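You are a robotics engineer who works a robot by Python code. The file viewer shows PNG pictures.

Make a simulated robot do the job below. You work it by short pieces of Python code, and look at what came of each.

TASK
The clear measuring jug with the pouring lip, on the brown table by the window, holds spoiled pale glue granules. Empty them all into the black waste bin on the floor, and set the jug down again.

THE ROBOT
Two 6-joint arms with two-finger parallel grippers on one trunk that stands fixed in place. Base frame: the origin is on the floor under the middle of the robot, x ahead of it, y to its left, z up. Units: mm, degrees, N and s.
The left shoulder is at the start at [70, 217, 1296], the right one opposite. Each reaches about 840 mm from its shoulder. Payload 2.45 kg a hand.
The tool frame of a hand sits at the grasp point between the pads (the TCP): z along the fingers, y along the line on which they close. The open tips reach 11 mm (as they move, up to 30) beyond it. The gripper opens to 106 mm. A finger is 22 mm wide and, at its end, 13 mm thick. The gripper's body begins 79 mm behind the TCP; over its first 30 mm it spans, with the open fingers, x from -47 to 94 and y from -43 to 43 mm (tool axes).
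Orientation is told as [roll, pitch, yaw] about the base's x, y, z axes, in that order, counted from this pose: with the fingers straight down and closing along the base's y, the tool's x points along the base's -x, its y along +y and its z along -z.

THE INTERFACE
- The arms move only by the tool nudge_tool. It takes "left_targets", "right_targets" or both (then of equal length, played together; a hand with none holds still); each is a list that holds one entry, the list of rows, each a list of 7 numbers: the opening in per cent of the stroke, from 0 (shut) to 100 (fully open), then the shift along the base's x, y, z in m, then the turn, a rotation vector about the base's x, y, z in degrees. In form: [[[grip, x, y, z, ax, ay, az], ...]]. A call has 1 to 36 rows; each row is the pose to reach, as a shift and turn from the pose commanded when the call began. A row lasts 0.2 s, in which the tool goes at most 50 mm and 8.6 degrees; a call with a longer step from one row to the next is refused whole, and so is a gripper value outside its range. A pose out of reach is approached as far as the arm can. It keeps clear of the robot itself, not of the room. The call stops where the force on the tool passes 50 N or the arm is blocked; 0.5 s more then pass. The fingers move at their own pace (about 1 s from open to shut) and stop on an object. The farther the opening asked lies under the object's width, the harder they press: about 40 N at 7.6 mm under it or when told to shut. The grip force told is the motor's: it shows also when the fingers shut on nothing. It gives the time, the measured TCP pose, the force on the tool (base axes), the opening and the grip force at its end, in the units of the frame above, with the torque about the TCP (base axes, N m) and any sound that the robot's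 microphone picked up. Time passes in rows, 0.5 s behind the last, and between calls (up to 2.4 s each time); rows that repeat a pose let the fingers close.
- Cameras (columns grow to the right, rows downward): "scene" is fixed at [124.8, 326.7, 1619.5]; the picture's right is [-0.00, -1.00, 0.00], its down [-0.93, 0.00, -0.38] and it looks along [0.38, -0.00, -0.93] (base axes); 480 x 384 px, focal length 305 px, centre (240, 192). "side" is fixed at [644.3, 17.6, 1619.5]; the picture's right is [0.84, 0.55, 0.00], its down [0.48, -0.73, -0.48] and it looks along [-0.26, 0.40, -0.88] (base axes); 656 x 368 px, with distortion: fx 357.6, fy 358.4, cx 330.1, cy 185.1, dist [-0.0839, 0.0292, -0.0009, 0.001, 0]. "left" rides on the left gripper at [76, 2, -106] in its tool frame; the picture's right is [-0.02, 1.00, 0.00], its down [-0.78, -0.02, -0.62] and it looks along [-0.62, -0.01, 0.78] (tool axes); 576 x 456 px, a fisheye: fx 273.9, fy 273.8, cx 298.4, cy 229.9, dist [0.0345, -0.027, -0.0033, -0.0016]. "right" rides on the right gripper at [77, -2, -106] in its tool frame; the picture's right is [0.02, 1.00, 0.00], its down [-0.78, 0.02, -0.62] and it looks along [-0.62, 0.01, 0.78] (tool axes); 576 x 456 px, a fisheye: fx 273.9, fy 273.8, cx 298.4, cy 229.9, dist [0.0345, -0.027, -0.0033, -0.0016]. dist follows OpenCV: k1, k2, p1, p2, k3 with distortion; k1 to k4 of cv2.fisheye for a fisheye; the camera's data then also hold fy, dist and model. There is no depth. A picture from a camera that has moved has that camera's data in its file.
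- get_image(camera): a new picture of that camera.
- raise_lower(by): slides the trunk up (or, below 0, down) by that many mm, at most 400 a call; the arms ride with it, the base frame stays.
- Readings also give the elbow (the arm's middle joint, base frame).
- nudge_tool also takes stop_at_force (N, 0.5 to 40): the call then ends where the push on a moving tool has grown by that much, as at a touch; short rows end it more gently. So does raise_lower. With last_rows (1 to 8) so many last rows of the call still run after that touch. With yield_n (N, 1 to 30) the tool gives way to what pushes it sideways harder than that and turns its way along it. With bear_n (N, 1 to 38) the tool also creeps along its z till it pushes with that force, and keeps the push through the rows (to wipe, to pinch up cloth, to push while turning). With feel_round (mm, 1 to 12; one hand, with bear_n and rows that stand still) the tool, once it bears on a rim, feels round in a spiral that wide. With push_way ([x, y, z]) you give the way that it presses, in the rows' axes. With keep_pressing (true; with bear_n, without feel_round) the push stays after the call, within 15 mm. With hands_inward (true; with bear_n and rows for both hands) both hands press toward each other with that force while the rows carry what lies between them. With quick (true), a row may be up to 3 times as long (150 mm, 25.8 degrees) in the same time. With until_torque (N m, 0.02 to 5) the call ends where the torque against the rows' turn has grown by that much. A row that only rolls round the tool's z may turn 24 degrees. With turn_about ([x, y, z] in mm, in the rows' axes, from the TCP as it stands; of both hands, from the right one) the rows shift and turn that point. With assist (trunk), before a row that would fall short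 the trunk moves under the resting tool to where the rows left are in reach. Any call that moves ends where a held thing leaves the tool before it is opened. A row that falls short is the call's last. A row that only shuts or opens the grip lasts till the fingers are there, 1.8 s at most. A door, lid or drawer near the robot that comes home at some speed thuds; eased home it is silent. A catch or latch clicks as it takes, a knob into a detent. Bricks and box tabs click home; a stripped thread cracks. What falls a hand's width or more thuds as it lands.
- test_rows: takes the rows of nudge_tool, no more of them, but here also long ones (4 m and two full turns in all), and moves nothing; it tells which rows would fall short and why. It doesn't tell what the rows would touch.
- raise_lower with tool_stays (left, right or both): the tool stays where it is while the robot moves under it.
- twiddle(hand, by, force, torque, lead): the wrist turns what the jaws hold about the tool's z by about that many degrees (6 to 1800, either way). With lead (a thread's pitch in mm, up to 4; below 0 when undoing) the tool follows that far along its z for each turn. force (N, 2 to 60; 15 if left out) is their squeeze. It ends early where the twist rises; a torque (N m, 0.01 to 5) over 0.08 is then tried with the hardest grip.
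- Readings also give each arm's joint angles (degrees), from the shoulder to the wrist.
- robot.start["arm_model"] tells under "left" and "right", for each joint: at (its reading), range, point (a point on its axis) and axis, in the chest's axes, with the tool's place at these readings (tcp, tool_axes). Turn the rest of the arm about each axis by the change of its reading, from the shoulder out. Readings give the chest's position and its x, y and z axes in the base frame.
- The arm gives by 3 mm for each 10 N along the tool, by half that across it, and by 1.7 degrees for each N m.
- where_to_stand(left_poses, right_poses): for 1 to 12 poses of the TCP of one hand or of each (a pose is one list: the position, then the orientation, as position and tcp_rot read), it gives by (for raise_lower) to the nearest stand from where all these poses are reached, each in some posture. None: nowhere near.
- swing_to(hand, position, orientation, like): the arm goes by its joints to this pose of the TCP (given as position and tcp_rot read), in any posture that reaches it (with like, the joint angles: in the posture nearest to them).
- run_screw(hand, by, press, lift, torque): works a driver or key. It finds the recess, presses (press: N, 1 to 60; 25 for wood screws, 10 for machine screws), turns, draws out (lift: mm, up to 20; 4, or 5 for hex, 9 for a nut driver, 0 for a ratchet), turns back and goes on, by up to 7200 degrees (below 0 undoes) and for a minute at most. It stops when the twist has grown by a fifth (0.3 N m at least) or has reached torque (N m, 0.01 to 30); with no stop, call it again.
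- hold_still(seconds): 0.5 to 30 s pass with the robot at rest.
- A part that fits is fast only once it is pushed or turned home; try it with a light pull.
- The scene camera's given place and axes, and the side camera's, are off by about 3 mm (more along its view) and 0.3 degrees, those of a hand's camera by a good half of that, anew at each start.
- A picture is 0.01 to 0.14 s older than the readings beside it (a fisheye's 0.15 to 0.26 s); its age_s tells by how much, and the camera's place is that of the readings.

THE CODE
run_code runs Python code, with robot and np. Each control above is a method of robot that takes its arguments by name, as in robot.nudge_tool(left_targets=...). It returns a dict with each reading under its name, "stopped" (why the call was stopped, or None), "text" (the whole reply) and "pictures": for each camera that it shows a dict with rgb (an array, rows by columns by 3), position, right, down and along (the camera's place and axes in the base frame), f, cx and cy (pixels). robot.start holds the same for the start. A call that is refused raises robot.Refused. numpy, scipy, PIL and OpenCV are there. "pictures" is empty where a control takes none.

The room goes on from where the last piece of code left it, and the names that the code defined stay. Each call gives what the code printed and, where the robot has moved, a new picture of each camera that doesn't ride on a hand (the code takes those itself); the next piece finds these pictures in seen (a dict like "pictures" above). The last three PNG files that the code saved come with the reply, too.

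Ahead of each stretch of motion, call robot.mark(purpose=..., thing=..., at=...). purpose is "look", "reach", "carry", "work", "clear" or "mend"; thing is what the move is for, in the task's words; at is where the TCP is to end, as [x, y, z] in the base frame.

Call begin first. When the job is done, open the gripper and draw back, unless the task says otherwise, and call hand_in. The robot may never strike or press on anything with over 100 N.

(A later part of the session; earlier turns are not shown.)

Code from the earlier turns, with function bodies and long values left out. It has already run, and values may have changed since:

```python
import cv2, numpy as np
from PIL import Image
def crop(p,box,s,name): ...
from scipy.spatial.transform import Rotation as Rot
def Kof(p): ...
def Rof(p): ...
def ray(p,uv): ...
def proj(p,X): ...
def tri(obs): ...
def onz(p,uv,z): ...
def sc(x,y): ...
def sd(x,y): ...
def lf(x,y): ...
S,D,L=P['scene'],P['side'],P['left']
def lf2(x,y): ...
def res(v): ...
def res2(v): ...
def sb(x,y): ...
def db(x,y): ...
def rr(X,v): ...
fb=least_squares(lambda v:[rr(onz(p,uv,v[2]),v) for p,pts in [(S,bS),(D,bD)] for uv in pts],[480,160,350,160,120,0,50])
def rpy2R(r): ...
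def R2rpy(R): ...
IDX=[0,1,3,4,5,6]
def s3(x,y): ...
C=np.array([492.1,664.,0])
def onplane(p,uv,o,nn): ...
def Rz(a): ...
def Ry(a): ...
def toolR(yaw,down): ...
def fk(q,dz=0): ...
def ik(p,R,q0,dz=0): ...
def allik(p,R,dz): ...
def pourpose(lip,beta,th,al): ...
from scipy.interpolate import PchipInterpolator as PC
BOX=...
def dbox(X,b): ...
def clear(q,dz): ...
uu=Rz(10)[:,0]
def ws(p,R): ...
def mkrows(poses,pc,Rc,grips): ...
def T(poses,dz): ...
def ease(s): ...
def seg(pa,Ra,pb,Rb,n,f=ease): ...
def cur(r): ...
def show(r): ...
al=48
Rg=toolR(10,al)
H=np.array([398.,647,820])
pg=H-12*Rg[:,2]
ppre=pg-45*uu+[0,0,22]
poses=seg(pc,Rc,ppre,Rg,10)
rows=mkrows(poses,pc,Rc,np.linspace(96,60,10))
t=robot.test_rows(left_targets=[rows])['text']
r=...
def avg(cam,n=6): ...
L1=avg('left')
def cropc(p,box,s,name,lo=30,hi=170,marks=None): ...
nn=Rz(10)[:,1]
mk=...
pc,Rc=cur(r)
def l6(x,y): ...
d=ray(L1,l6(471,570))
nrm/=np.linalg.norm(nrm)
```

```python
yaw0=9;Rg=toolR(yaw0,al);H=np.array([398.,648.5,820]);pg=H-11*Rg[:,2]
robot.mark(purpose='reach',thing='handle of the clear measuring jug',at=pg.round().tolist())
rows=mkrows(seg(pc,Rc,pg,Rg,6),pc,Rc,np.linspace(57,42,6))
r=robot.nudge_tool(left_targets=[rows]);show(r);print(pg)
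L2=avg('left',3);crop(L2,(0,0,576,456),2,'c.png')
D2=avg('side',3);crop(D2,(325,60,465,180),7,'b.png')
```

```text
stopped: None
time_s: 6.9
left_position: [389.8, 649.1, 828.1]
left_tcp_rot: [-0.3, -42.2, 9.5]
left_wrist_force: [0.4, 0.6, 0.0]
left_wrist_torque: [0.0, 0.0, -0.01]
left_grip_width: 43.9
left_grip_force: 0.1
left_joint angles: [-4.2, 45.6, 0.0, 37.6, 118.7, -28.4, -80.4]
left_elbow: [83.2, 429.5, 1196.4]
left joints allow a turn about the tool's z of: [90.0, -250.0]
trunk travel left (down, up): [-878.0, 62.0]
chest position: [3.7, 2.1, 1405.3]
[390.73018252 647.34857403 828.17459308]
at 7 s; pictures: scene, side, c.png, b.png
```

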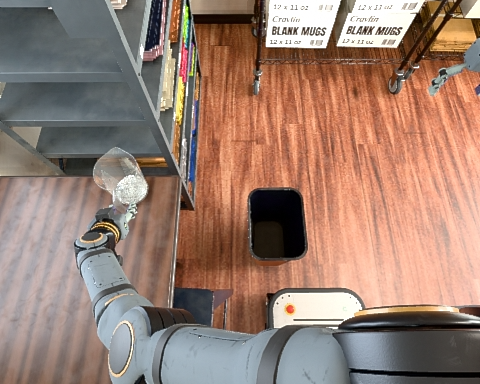

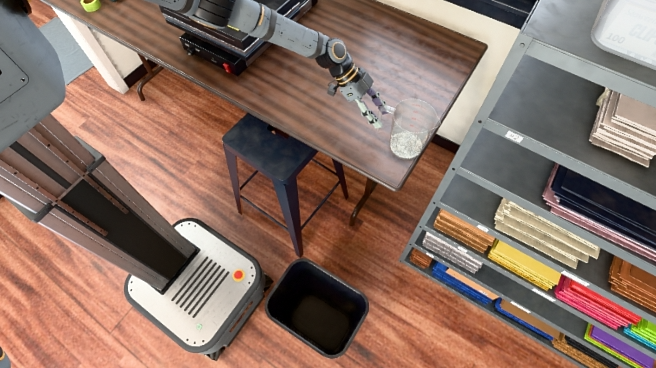

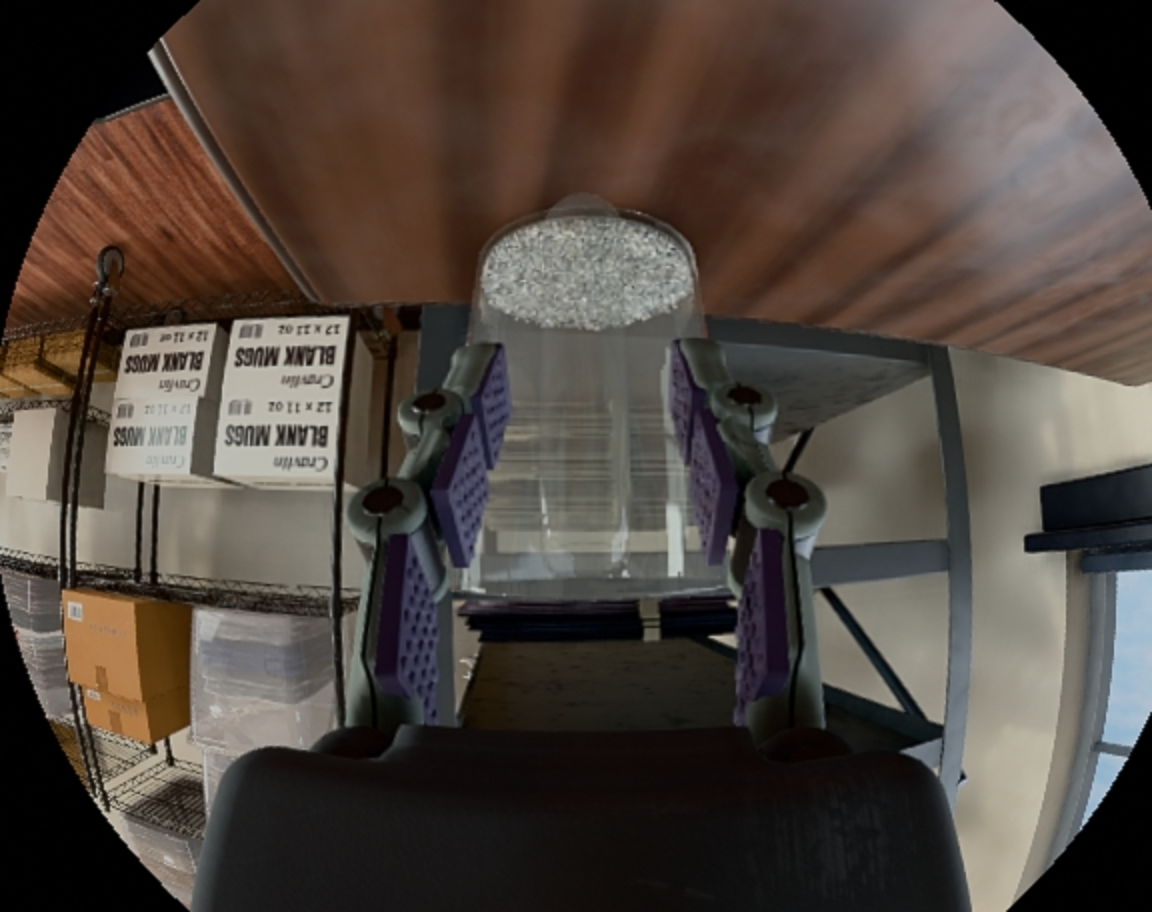

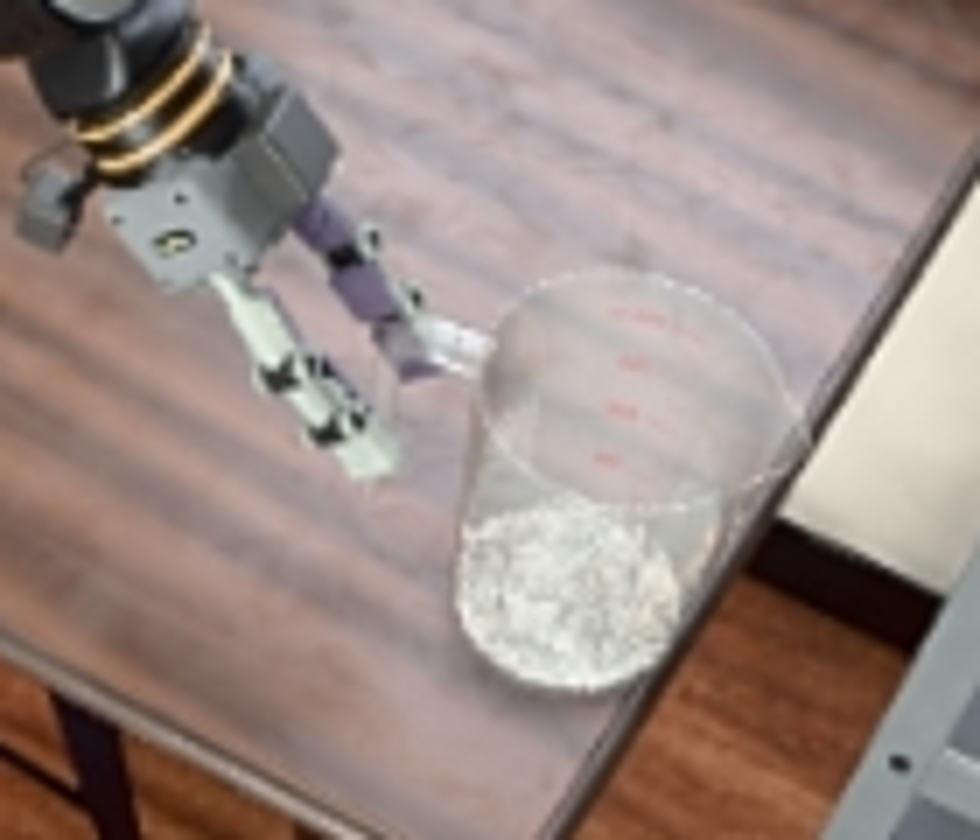

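```python
r=robot.nudge_tool(left_targets=[[[0,0,0,0,0,0,0]]]);show(r)
PG,RGm=cur(r)
L3=avg('left',3);crop(L3,(0,0,576,456),2,'c.png')
D3=avg('side',3);crop(D3,(325,60,465,180),7,'b.png')
```

```text
stopped: None
time_s: 8.0
left_position: [389.4, 649.3, 828.2]
left_tcp_rot: [-0.4, -42.0, 9.5]
left_wrist_force: [-0.1, -0.8, -0.5]
left_mean force: [0.32, 0.06, -0.37]
left_wrist_torque: [-0.01, 0.0, 0.01]
left_grip_width: 22.3
left_grip_force: 40.1
left_joint angles: [-4.3, 45.7, 0.0, 37.6, 118.6, -28.6, -80.2]
left_elbow: [84.7, 426.5, 1195.7]
left joints allow a turn about the tool's z of: [90.0, -250.0]
trunk travel left (down, up): [-878.0, 62.0]
chest position: [3.8, 2.1, 1405.3]
at 8 s; pictures: scene, side, c.png, b.png
```

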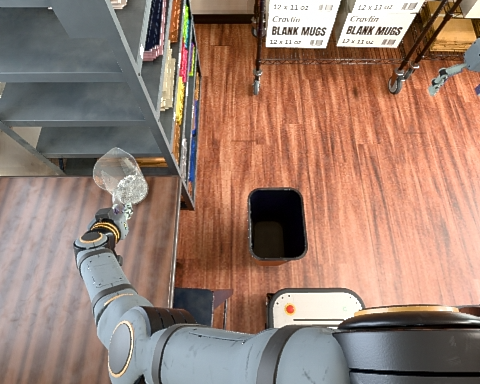

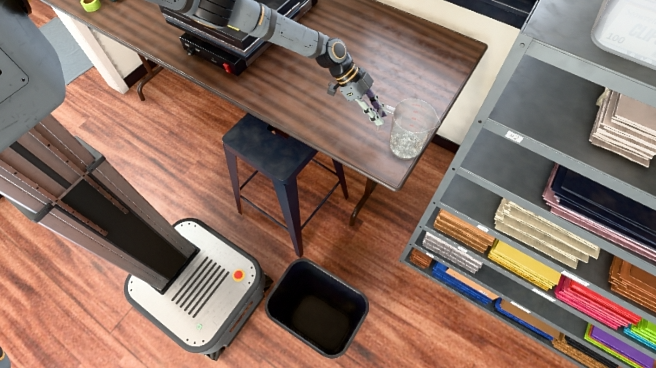

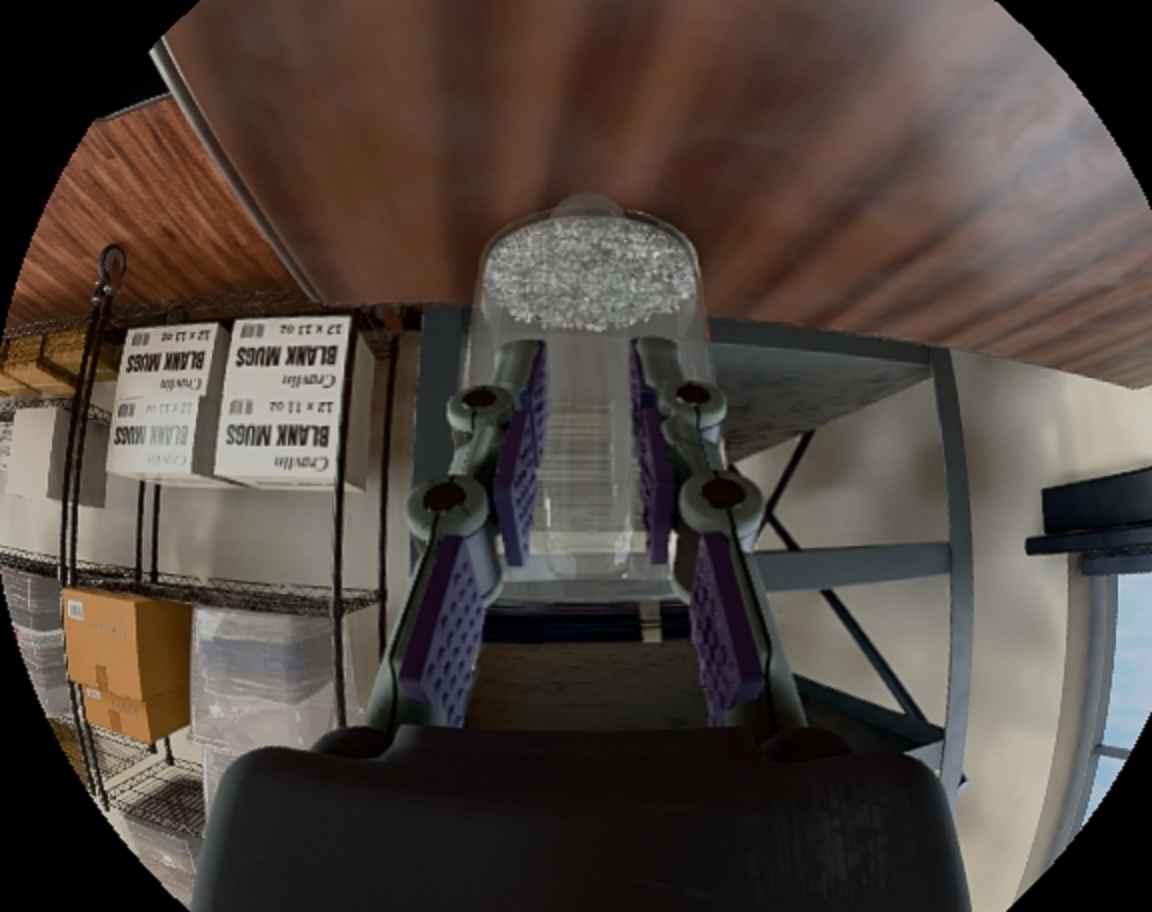

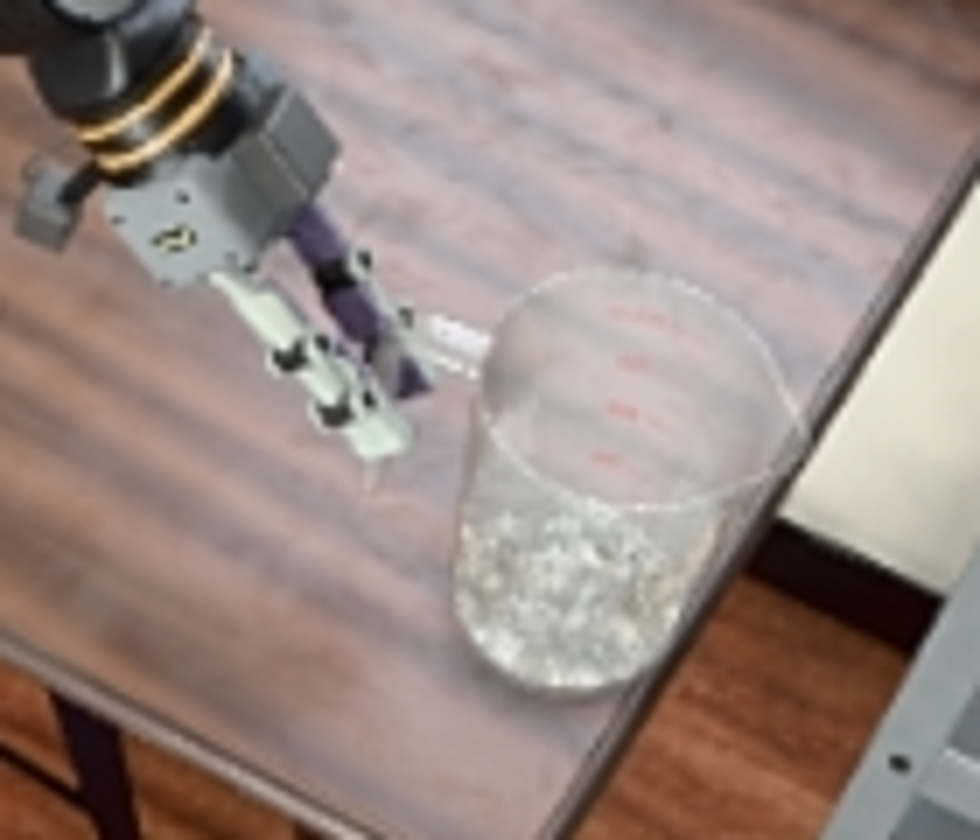

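```python
PEND=np.array([473.,283,915]);BEND=42
robot.mark(purpose='carry',thing='clear measuring jug, to the black waste bin',at=[473,283,555])
rows=mkrows(seg(PG,RGm,PG+[2,-8,35],RGm,4),PG,RGm,0)
print(robot.test_rows(left_targets=[rows+mkrows([(PEND,toolR(BEND,al))],PG,RGm,0)])['text'])
r=robot.nudge_tool(left_targets=[rows]);show(r)
L4=avg('left',3);crop(L4,(0,0,576,456),2,'c.png')
```

```text
every row is in reach
stopped: None
time_s: 9.1
left_position: [391.8, 640.4, 861.9]
left_tcp_rot: [-0.4, -41.6, 9.5]
left_wrist_force: [-0.7, 0.4, -1.9]
left_wrist_torque: [-0.05, 0.16, 0.01]
left_grip_width: 22.3
left_grip_force: 39.6
left_joint angles: [-16.2, 51.7, 0.0, 54.5, 113.4, -22.6, -62.8]
left_elbow: [45.2, 448.4, 1220.4]
left joints allow a turn about the tool's z of: [110.0, -230.0]
trunk travel left (down, up): [-878.0, 62.0]
chest position: [3.7, 2.9, 1405.2]
at 9 s; pictures: scene, side, c.png
```

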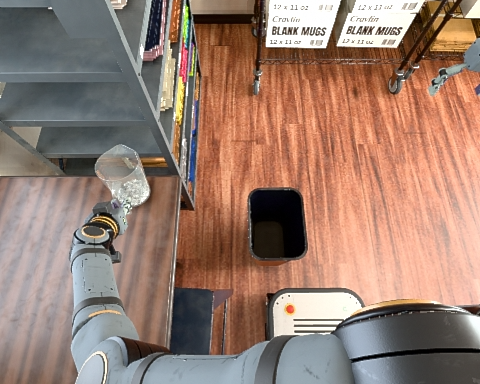

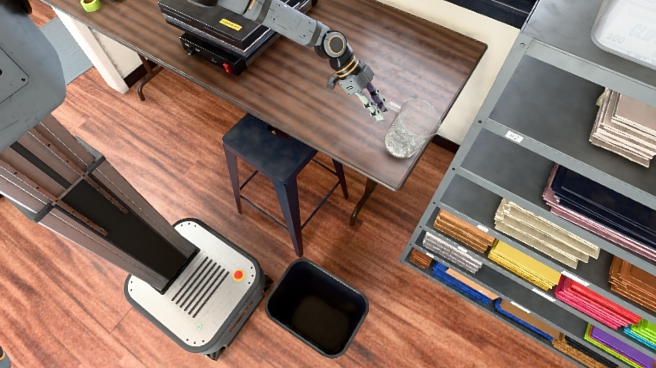

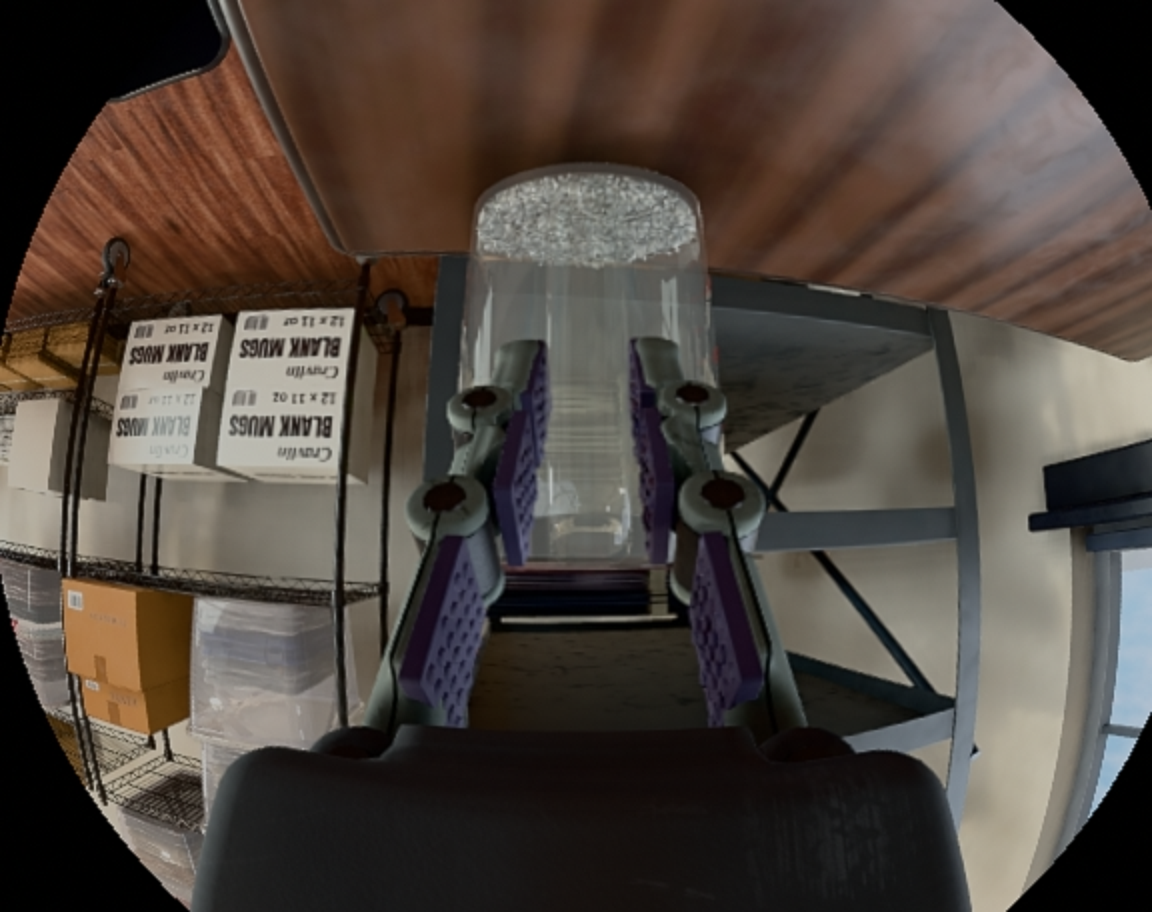

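```python
S4=avg('scene',4);D4=avg('side',4);L5=avg('left',3)
crop(S4,(70,130,190,230),8,'a.png');crop(D4,(355,80,475,200),8,'b.png')
a=np.hstack([x['rgb'][70:310,215:375] for x in (L3,L4,L5)]).astype(float)
Image.fromarray(cv2.resize(np.clip((a-15)*1.5,0,255).astype(np.uint8),None,fx=3.5,fy=3.5,interpolation=cv2.INTER_CUBIC)).save('c.png')
print(robot.get_image(camera='left')['text'])
```

```text
taken
at 9 s; pictures: a.png, b.png, c.png
```

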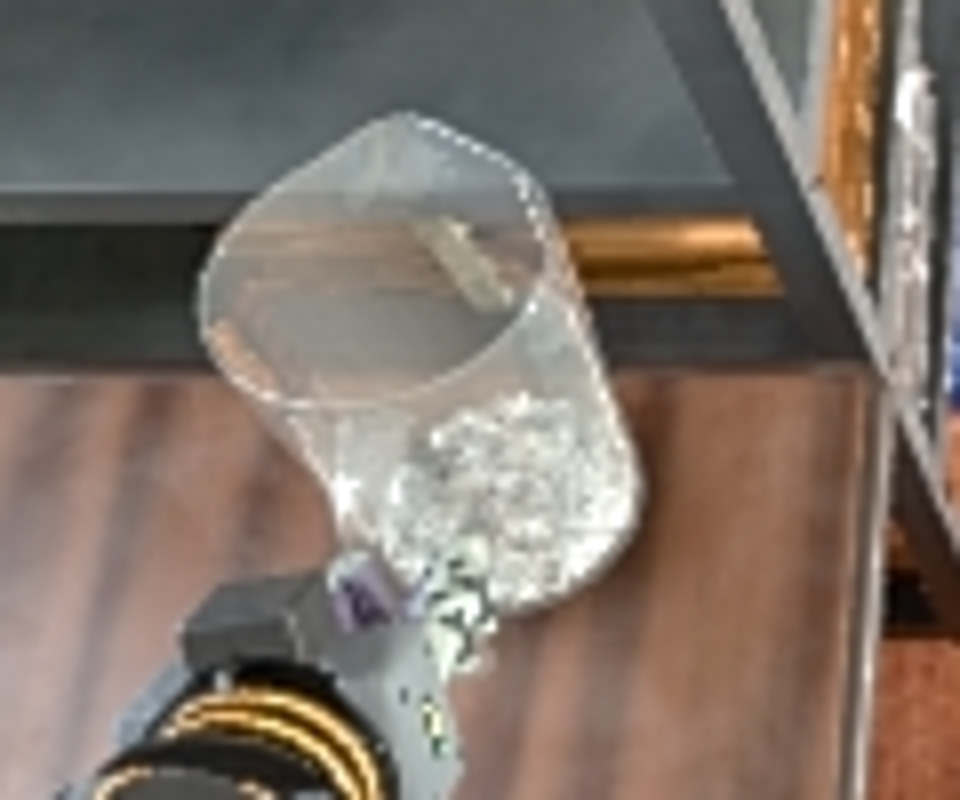

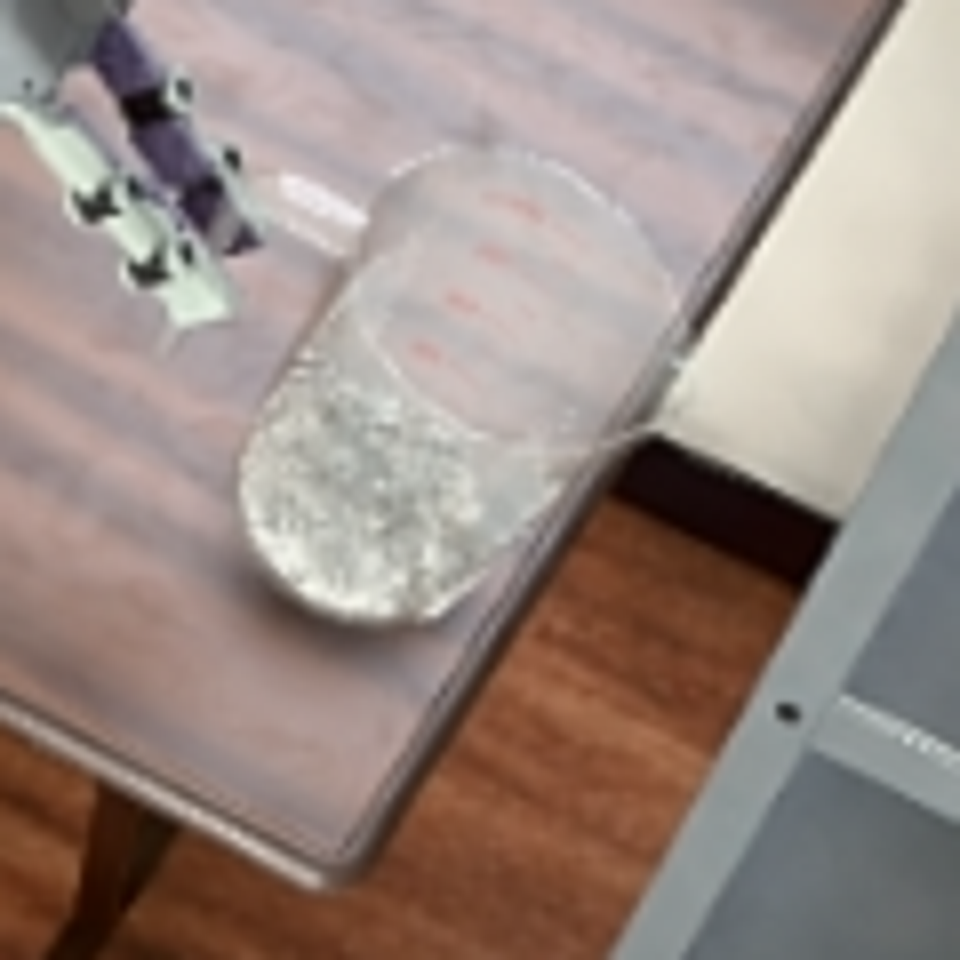

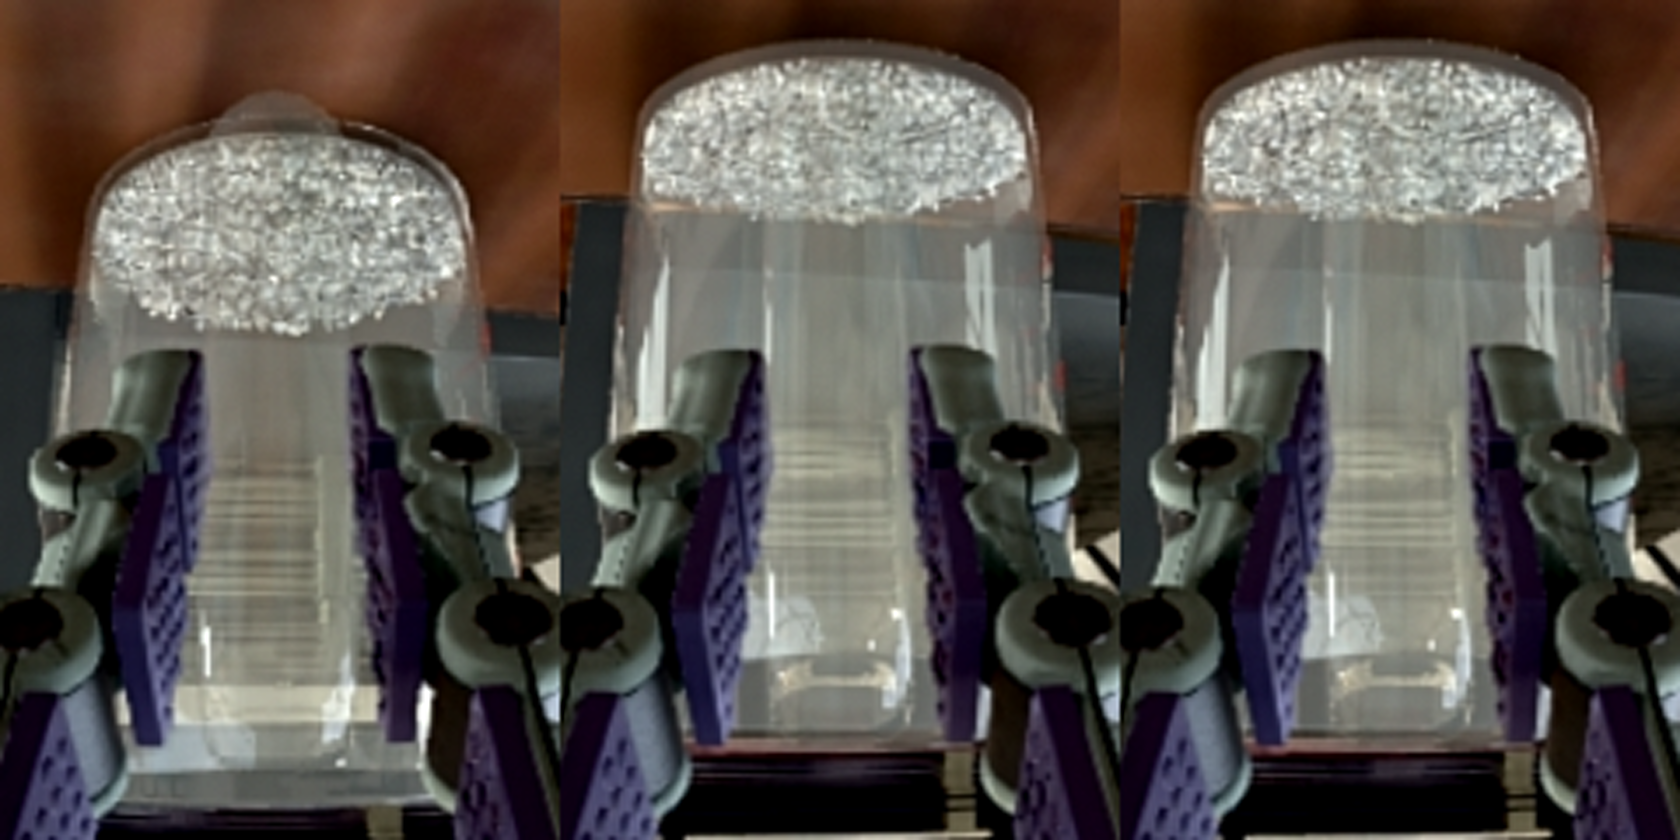

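```python
pc,Rc=cur(r)
lip=tri([(S4,sc(405,113)),(D4,sd(700,412))]);print(lip)
print(tri([(S4,sc(510,500)),(D4,sd(368,505)),(L5,lf(587,219))]))
print(tri([(S,sc(490,475)),(D,sd(410,520)),(L3,lf(589,273))]))
# jug points in the tool frame as first gripped
Cj=np.array([492.3,663.5,0]);uj=Rz(9)[:,0]
JW=np.array([Cj+[58*np.cos(a),58*np.sin(a),874] for a in np.linspace(0,6.28,30)]+[Cj+[49*np.cos(a),49*np.sin(a),729] for a in np.linspace(0,6.28,30)]+[[565.1,674,877]])
JT=(JW-PG)@RGm
def jugpts(p,R,phi,piv=np.array([0,0,11.])):
    return ((JT-piv)@Ry(phi).T+piv)@R.T+p
for piv in [[0,0,11.],[8,0,22],[-10,0,0]]:
  for phi in [0,10,12,14,16]:
    X=jugpts(pc,Rc,phi,np.array(piv));v=proj(L5,X)[:,1]*2
    print(piv,phi,'lip',X[-1].round(),'basec',X[30:59].mean(0).round(),'min z',X[:,2].min().round(1),'rows base',v[30:60].min().round(),v[30:60].max().round(),'rim',v[:30].max().round())
```

```text
(array([577.8, 662.5, 869.3]), [array([0.9, 0.7]), array([ 0.9, -0.7])])
(array([479.4, 653.4, 743.3]), [array([0.8, 1.1]), array([-0.2,  0.9]), array([4.4, 4.7])])
(array([494.4, 665.4, 731.8]), [array([1.3, 1.2]), array([0.1, 0.8]), array([5. , 4.5])])
[0, 0, 11.0] 0 lip [568. 665. 909.] basec [494. 654. 762.] min z 761.6 rows base 219.0 319.0 rim 607.0
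[0, 0, 11.0] 10 lip [575. 666. 879.] basec [477. 652. 747.] min z 737.9 rows base 180.0 266.0 rim 582.0
[0, 0, 11.0] 12 lip [576. 666. 873.] basec [473. 651. 744.] min z 733.5 rows base 172.0 255.0 rim 577.0
[0, 0, 11.0] 14 lip [576. 666. 867.] basec [469. 650. 742.] min z 729.3 rows base 165.0 245.0 rim 572.0
[0, 0, 11.0] 16 lip [577. 666. 860.] basec [465. 650. 739.] min z 725.3 rows base 157.0 234.0 rim 566.0
[8, 0, 22] 0 lip [568. 665. 909.] basec [494. 654. 762.] min z 761.6 rows base 219.0 319.0 rim 607.0
[8, 0, 22] 10 lip [577. 667. 879.] basec [479. 652. 747.] min z 737.9 rows base 184.0 268.0 rim 582.0
[8, 0, 22] 12 lip [578. 667. 873.] basec [476. 651. 744.] min z 733.5 rows base 177.0 258.0 rim 576.0
[8, 0, 22] 14 lip [579. 667. 866.] basec [473. 651. 741.] min z 729.3 rows base 170.0 248.0 rim 571.0
[8, 0, 22] 16 lip [580. 667. 860.] basec [469. 650. 739.] min z 725.1 rows base 163.0 238.0 rim 566.0
[-10, 0, 0] 0 lip [568. 665. 909.] basec [494. 654. 762.] min z 761.6 rows base 219.0 319.0 rim 607.0
[-10, 0, 0] 10 lip [572. 666. 879.] basec [474. 651. 747.] min z 738.2 rows base 176.0 264.0 rim 583.0
[-10, 0, 0] 12 lip [573. 666. 873.] basec [470. 651. 744.] min z 733.9 rows base 168.0 253.0 rim 578.0
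[-10, 0, 0] 14 lip [573. 666. 867.] basec [466. 650. 742.] min z 729.8 rows base 160.0 242.0 rim 573.0
[-10, 0, 0] 16 lip [572. 666. 861.] basec [461. 649. 740.] min z 725.9 rows base 151.0 231.0 rim 568.0
at 9 s; pictures: none, as the robot has not moved
```

```python
poses=seg(pc,Rc,np.array([398,612,895.]),Rc,5)
rows=mkrows(poses,pc,Rc,0)
t=robot.test_rows(left_targets=[rows])['text'];print(t)
if 'every row' in t:
    r=robot.nudge_tool(left_targets=[rows]);show(r)
    L6=avg('left',3)
def strip(ps,name):
    a=np.hstack([x['rgb'][40:310,215:375] for x in ps]).astype(float)
    Image.fromarray(cv2.resize(np.clip((a-15)*1.5,0,255).astype(np.uint8),None,fx=3,fy=3,interpolation=cv2.INTER_CUBIC)).save(name)
strip([L3,L5,L6],'c.png')
```

```text
every row is in reach
stopped: None
time_s: 10.8
left_position: [398.4, 612.6, 896.1]
left_tcp_rot: [-0.1, -42.3, 9.2]
left_wrist_force: [-0.2, 0.7, -1.9]
left_wrist_torque: [-0.04, 0.18, 0.04]
left_grip_width: 22.3
left_grip_force: 39.5
left_joint angles: [-28.8, 59.8, 0.0, 71.1, 104.8, -13.5, -41.4]
left_elbow: [24.4, 475.0, 1259.9]
left joints allow a turn about the tool's z of: [130.0, -210.0]
trunk travel left (down, up): [-878.0, 62.0]
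chest position: [3.7, 2.9, 1405.2]
at 11 s; pictures: scene, side, c.png
```

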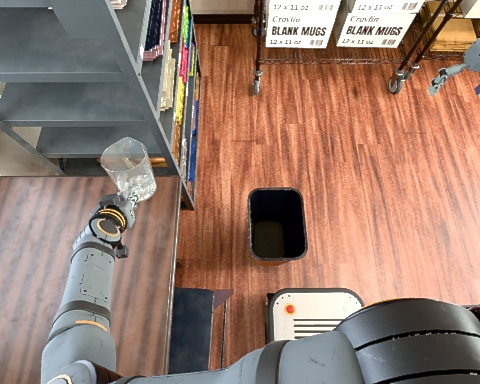

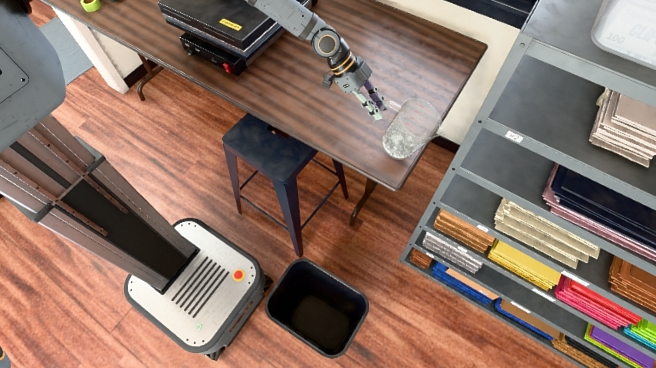

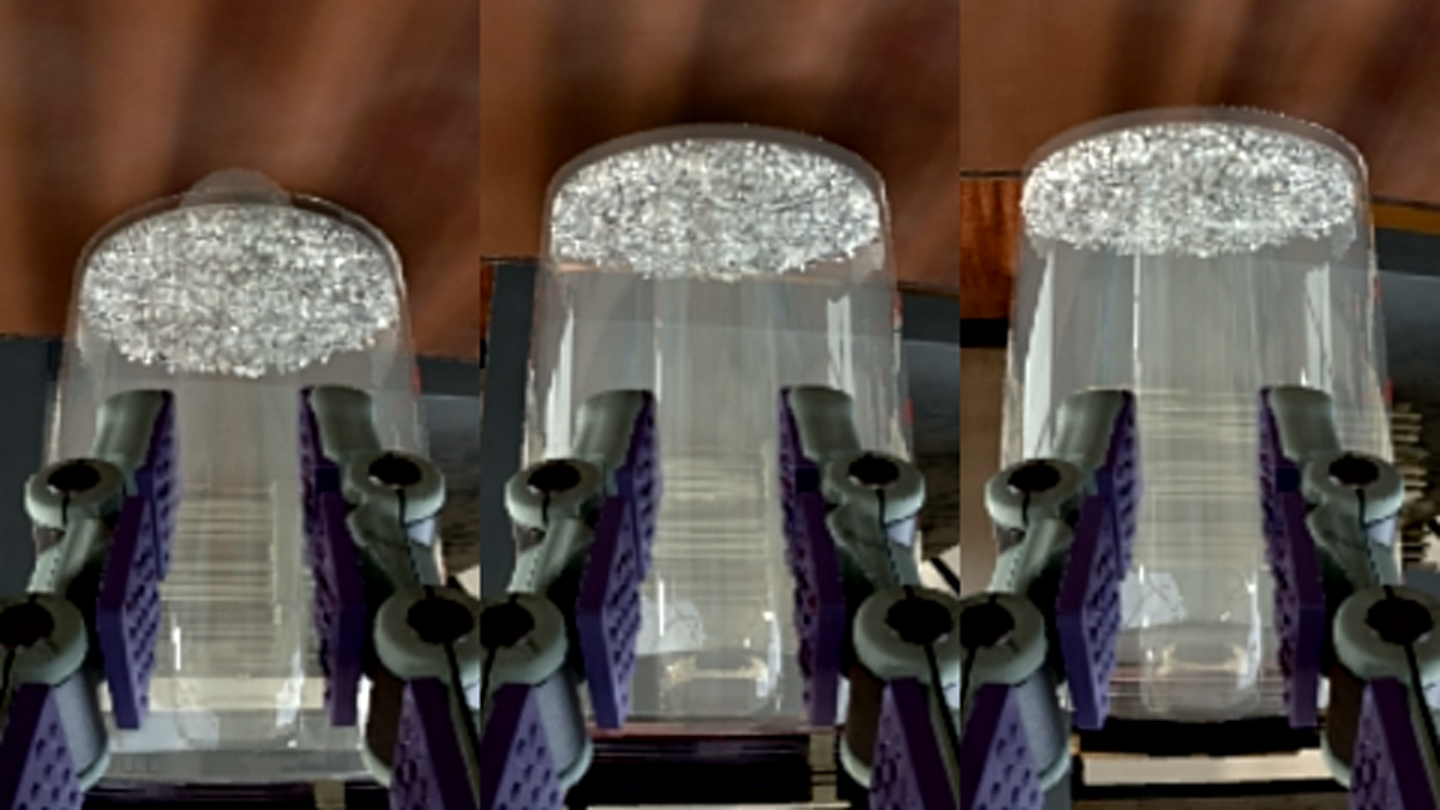

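```python
pc,Rc=cur(r)
S6=avg('scene',3);D6=avg('side',3)
PIV=np.array([4,0,16.]);phi=16.5
X=jugpts(pc,Rc,phi,PIV);print(X[:,2].min())
cropc(S6,(80,120,200,220),8,'a.png',0,255,X);cropc(D6,(355,80,475,200),8,'b.png',0,255,X)
def pose_lip(lip,beta,th,phi):
    R=toolR(beta,48-phi+th);return np.array(lip)-jugpts(np.zeros(3),R,phi,PIV)[-1],R
def binclear(p,R,phi):
    X=jugpts(p,R,phi,PIV);W=np.vstack([np.linspace(X[:30],X[30:60],12).reshape(-1,3),X[-1:]])
    return int(min(np.hypot(rr(x,fb.x)+5,max(x[2]-397,0)) for x in W))
KT=[28,40,50,60,70,80,90,100,120,130,140]
KL=np.array([[595,385,550,50],[575,365,520,62],[545,335,496,73],[520,292,472,83],[503,238,452,91],[495,185,438,96],[492,155,430,98],[490,143,428,99],[490,136,432,100],[490,134,438,101],[490,134,450,103]],float)
PL=PC(KT,KL)
for dz in [-200,-230]:
    q=np.array([0,0,0,90,0,-50,50.]);print(dz);pp=[]
    for th in [28,40,50,60,70,80,90,100,110,120,130,135,140]:
        v=PL(th);p,R=pose_lip(v[:3],v[3],th,phi);q,e=ik(p,R,q,dz);pts=fk(q,dz)[2];pp.append((p,R))
        print('   ',th,q[IDX].round().astype(int),round(e),'tcp',p.round(),'wrist',pts[5].round(),clear(q,dz),'bin',binclear(p,R,phi))
    print(robot.test_rows(left_targets=[mkrows([(p+[0,0,110-dz],R) for p,R in pp],pc,Rc,0)])['text'])
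```

```text
759.8374640620897
-200
    28 [ -4 -11  95 -35 -71  53] 0 tcp [473. 246. 590.] wrist [403. 162. 776.] {'stool': 298, 'table': 275, 'shelf': 377} bin 37
    40 [  7 -11  87 -27 -86  63] 0 tcp [491. 215. 597.] wrist [458. 154. 803.] {'stool': 309, 'table': 303, 'shelf': 398} bin 32
    50 [ 12 -10  83 -18 -93  74] 0 tcp [496. 187. 602.] wrist [486. 156. 816.] {'stool': 312, 'table': 329, 'shelf': 422} bin 64
    60 [ 15  -8  80  -6 -96  85] 0 tcp [499. 158. 603.] wrist [500. 164. 820.] {'stool': 309, 'table': 345, 'shelf': 442} bin 75
    70 [ 15  -7  80   5 -94  93] 0 tcp [501. 128. 605.] wrist [500. 171. 817.] {'stool': 304, 'table': 339, 'shelf': 435} bin 41
    80 [ 13  -5  81  16 -92  98] 0 tcp [500. 103. 607.] wrist [491. 182. 809.] {'stool': 293, 'table': 330, 'shelf': 428} bin 42
    90 [ 11   0  82  31 -88  98] 0 tcp [495. 103. 611.] wrist [479. 216. 796.] {'stool': 265, 'table': 298, 'shelf': 402} bin 54
    100 [  9   7  81  48 -85  96] 0 tcp [489. 123. 615.] wrist [467. 265. 778.] {'stool': 227, 'table': 248, 'shelf': 364} bin 65
    110 [  8  14  76  66 -82  89] 0 tcp [484. 151. 617.] wrist [456. 319. 752.] {'stool': 198, 'table': 192, 'shelf': 325} bin 76
    120 [  9  19  66  82 -82  79] 0 tcp [478. 181. 615.] wrist [445. 368. 718.] {'stool': 177, 'table': 141, 'shelf': 294} bin 84
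    130 [ 13  22  51  95 -86  67] 0 tcp [471. 209. 610.] wrist [432. 411. 679.] {'stool': 159, 'table': 99, 'shelf': 275} bin 85
    135 [ 16  22  41  99 -90  60] 0 tcp [467. 223. 608.] wrist [424. 429. 658.] {'stool': 153, 'table': 81, 'shelf': 271} bin 87
    140 [ 21  22  28 102 -94  52] 0 tcp [462. 236. 606.] wrist [414. 445. 638.] {'stool': 150, 'table': 72, 'shelf': 271} bin 91
left hand would fall short: row 1, 2, 3, 4, 5, 6, 7 (row 1: the arm would meet the robot's body; short by 6.0 mm and 1.0 degrees; another posture of the arm reaches the last pose; with assist the robot looks for a place from which the rows are in reach)
-230
    28 [ -4 -12 100 -35 -75  50] 0 tcp [473. 246. 590.] wrist [403. 162. 776.] {'stool': 292, 'table': 275, 'shelf': 377} bin 37
    40 [  7 -12  92 -28 -90  60] 0 tcp [491. 215. 597.] wrist [458. 154. 803.] {'stool': 300, 'table': 303, 'shelf': 398} bin 32
    50 [ 13 -10  88 -19 -98  72] 0 tcp [496. 187. 602.] wrist [486. 156. 816.] {'stool': 301, 'table': 329, 'shelf': 422} bin 64
    60 [  16   -9   85   -7 -101   84] 0 tcp [499. 158. 603.] wrist [500. 164. 820.] {'stool': 296, 'table': 342, 'shelf': 442} bin 75
    70 [  15   -8   85    4 -100   94] 0 tcp [501. 128. 605.] wrist [500. 171. 817.] {'stool': 291, 'table': 336, 'shelf': 435} bin 41
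    80 [ 14  -6  86  16 -97  99] 0 tcp [500. 103. 607.] wrist [491. 182. 809.] {'stool': 280, 'table': 326, 'shelf': 428} bin 42
    90 [ 11   0  87  31 -93 101] 0 tcp [495. 103. 611.] wrist [479. 216. 796.] {'stool': 250, 'table': 295, 'shelf': 402} bin 54
    100 [  8   8  87  49 -88 100] 0 tcp [489. 123. 615.] wrist [467. 265. 778.] {'stool': 211, 'table': 247, 'shelf': 364} bin 65
    110 [  7  16  82  67 -84  94] 0 tcp [484. 151. 617.] wrist [456. 319. 752.] {'stool': 178, 'table': 192, 'shelf': 325} bin 76
    120 [  7  21  73  83 -82  84] 0 tcp [478. 181. 615.] wrist [445. 368. 718.] {'stool': 157, 'table': 141, 'shelf': 294} bin 84
    130 [  9  24  61  97 -85  73] 0 tcp [471. 209. 610.] wrist [432. 411. 679.] {'stool': 140, 'table': 99, 'shelf': 275} bin 85
    135 [ 11  25  54 102 -88  68] 0 tcp [467. 223. 608.] wrist [424. 429. 658.] {'stool': 132, 'table': 81, 'shelf': 271} bin 87
    140 [ 13  25  46 107 -92  62] 0 tcp [462. 236. 606.] wrist [414. 445. 638.] {'stool': 124, 'table': 72, 'shelf': 271} bin 91
left hand would fall short: row 1, 2, 3, 4, 5, 6, 7 (row 1: the arm would meet the robot's body; short by 11.0 mm and 1.0 degrees; another posture of the arm reaches the last pose; with assist the robot looks for a place from which the rows are in reach)
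at 11 s; pictures: scene, side, a.png, b.png
```

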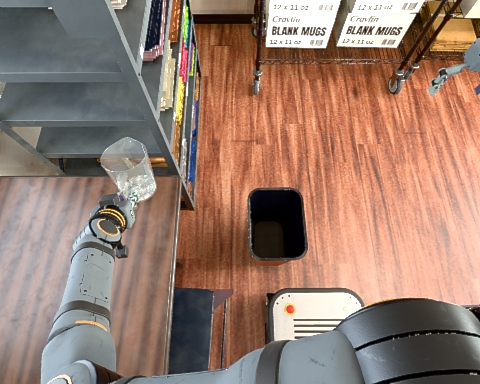

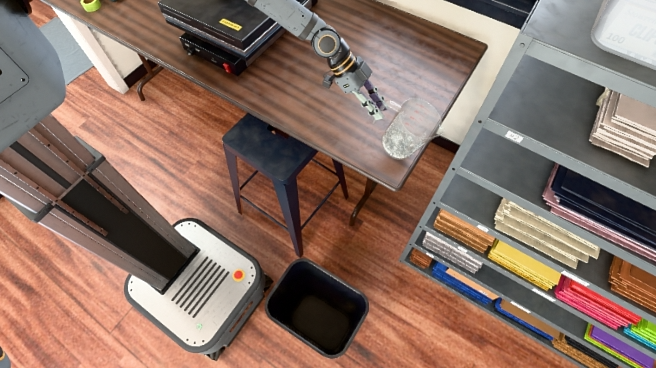

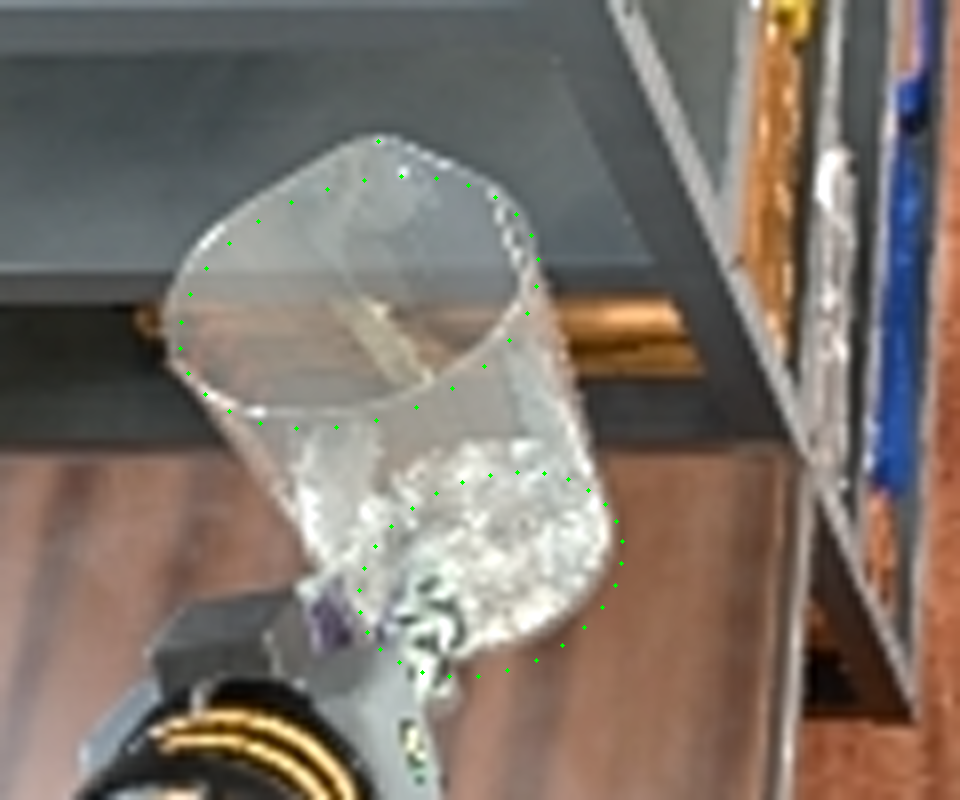

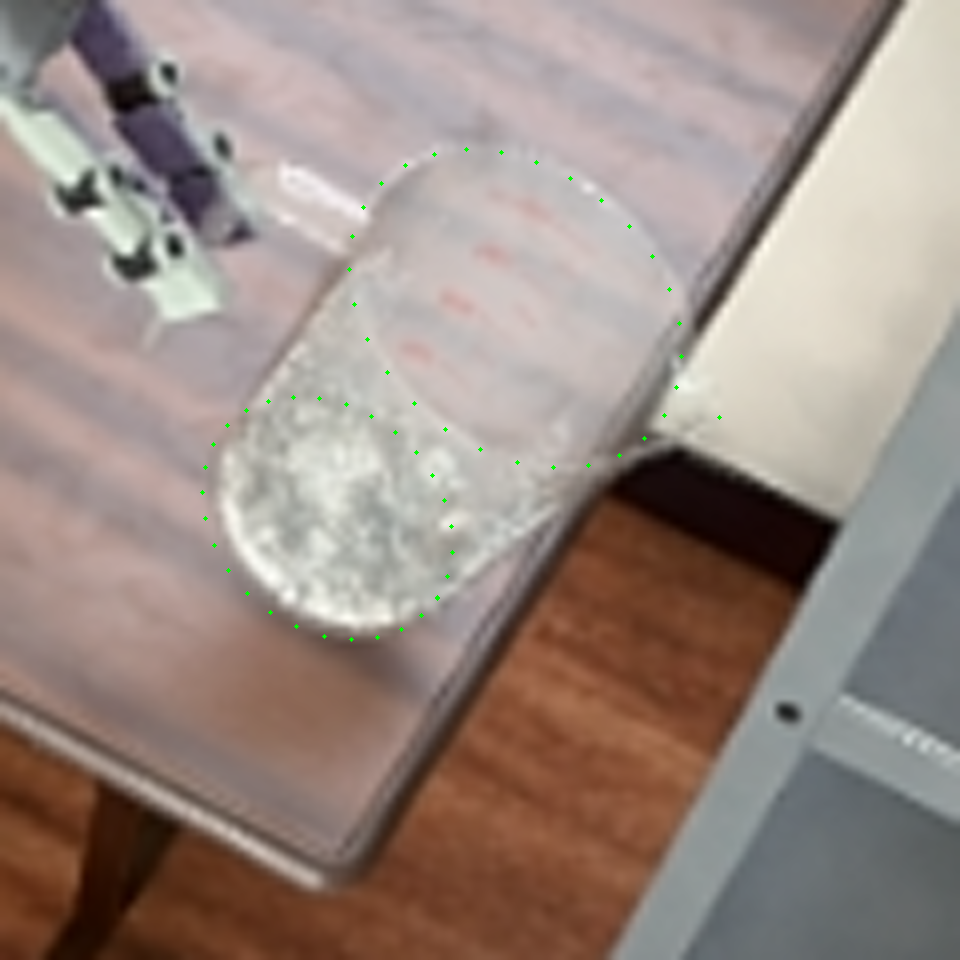

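```python
KL=np.array([[595,408,555,50],[575,394,525,62],[545,362,499,73],[520,309,474,83],[503,247,454,91],[495,188,438,96],[492,155,430,98],[490,143,428,99],[490,136,432,100],[490,134,438,101],[490,134,450,103]],float)
PL=PC(KT,KL);DZ=-210
pp=[pose_lip(PL(th)[:3],PL(th)[3],th,phi) for th in [28,40,50,60,70,80,90,100,110,120,130,135,140]]
carry=seg(pc,Rc,pp[0][0]+[0,0,110-DZ],pp[0][1],16)
q=np.array(r['left_joint angles'])
for p,R in carry[::2]:
    q,e=ik(p,R,q,110);X=jugpts(p,R,phi,PIV);print(q[IDX].round(),round(e),{k:int(dbox(X,b)) for k,b in BOX.items()})
rows=mkrows(carry,pc,Rc,0)
t=robot.test_rows(left_targets=[rows+mkrows([(p+[0,0,110-DZ],R) for p,R in pp],pc,Rc,0)])['text'];print(t)
if 'every row' in t:
    robot.mark(purpose='carry',thing='clear measuring jug, to the black waste bin',at=pp[0][0].round().tolist())
    r=robot.nudge_tool(left_targets=[rows]);show(r)
    L7=avg('left',3);strip([L3,L6,L7],'c.png')
```

```text
[-27.  59.  71.  99. -14. -37.] 0 {'stool': 279, 'table': 25, 'shelf': 64}
[-30.  59.  79.  63. -14.   3.] 0 {'stool': 283, 'table': 25, 'shelf': 60}
[-29.  55.  89.  29. -24.  39.] 0 {'stool': 288, 'table': 24, 'shelf': 54}
[-24.  45.  97.  15. -41.  48.] 0 {'stool': 293, 'table': 23, 'shelf': 58}
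[-18.  29. 102.   3. -57.  49.] 0 {'stool': 298, 'table': 37, 'shelf': 86}
[-12.  13. 103. -11. -67.  48.] 0 {'stool': 302, 'table': 85, 'shelf': 123}
[ -7.   1. 101. -23. -72.  49.] 0 {'stool': 308, 'table': 129, 'shelf': 157}
[ -4.  -6.  98. -29. -74.  51.] 0 {'stool': 314, 'table': 156, 'shelf': 177}
every row is in reach
stopped: None
time_s: 15.0
left_position: [474.0, 267.3, 914.1]
left_tcp_rot: [0.2, -30.3, 50.0]
left_wrist_force: [0.5, -1.1, -2.1]
left_wrist_torque: [-0.13, 0.1, 0.04]
left_grip_width: 22.3
left_grip_force: 39.3
left_joint angles: [-4.5, -7.0, 0.0, 98.7, -30.4, -74.4, 51.5]
left_elbow: [76.7, 181.5, 1109.8]
left joints allow a turn about the tool's z of: [220.0, -120.0]
trunk travel left (down, up): [-878.0, 62.0]
chest position: [5.7, 1.0, 1404.0]
at 15 s; pictures: scene, side, c.png
```

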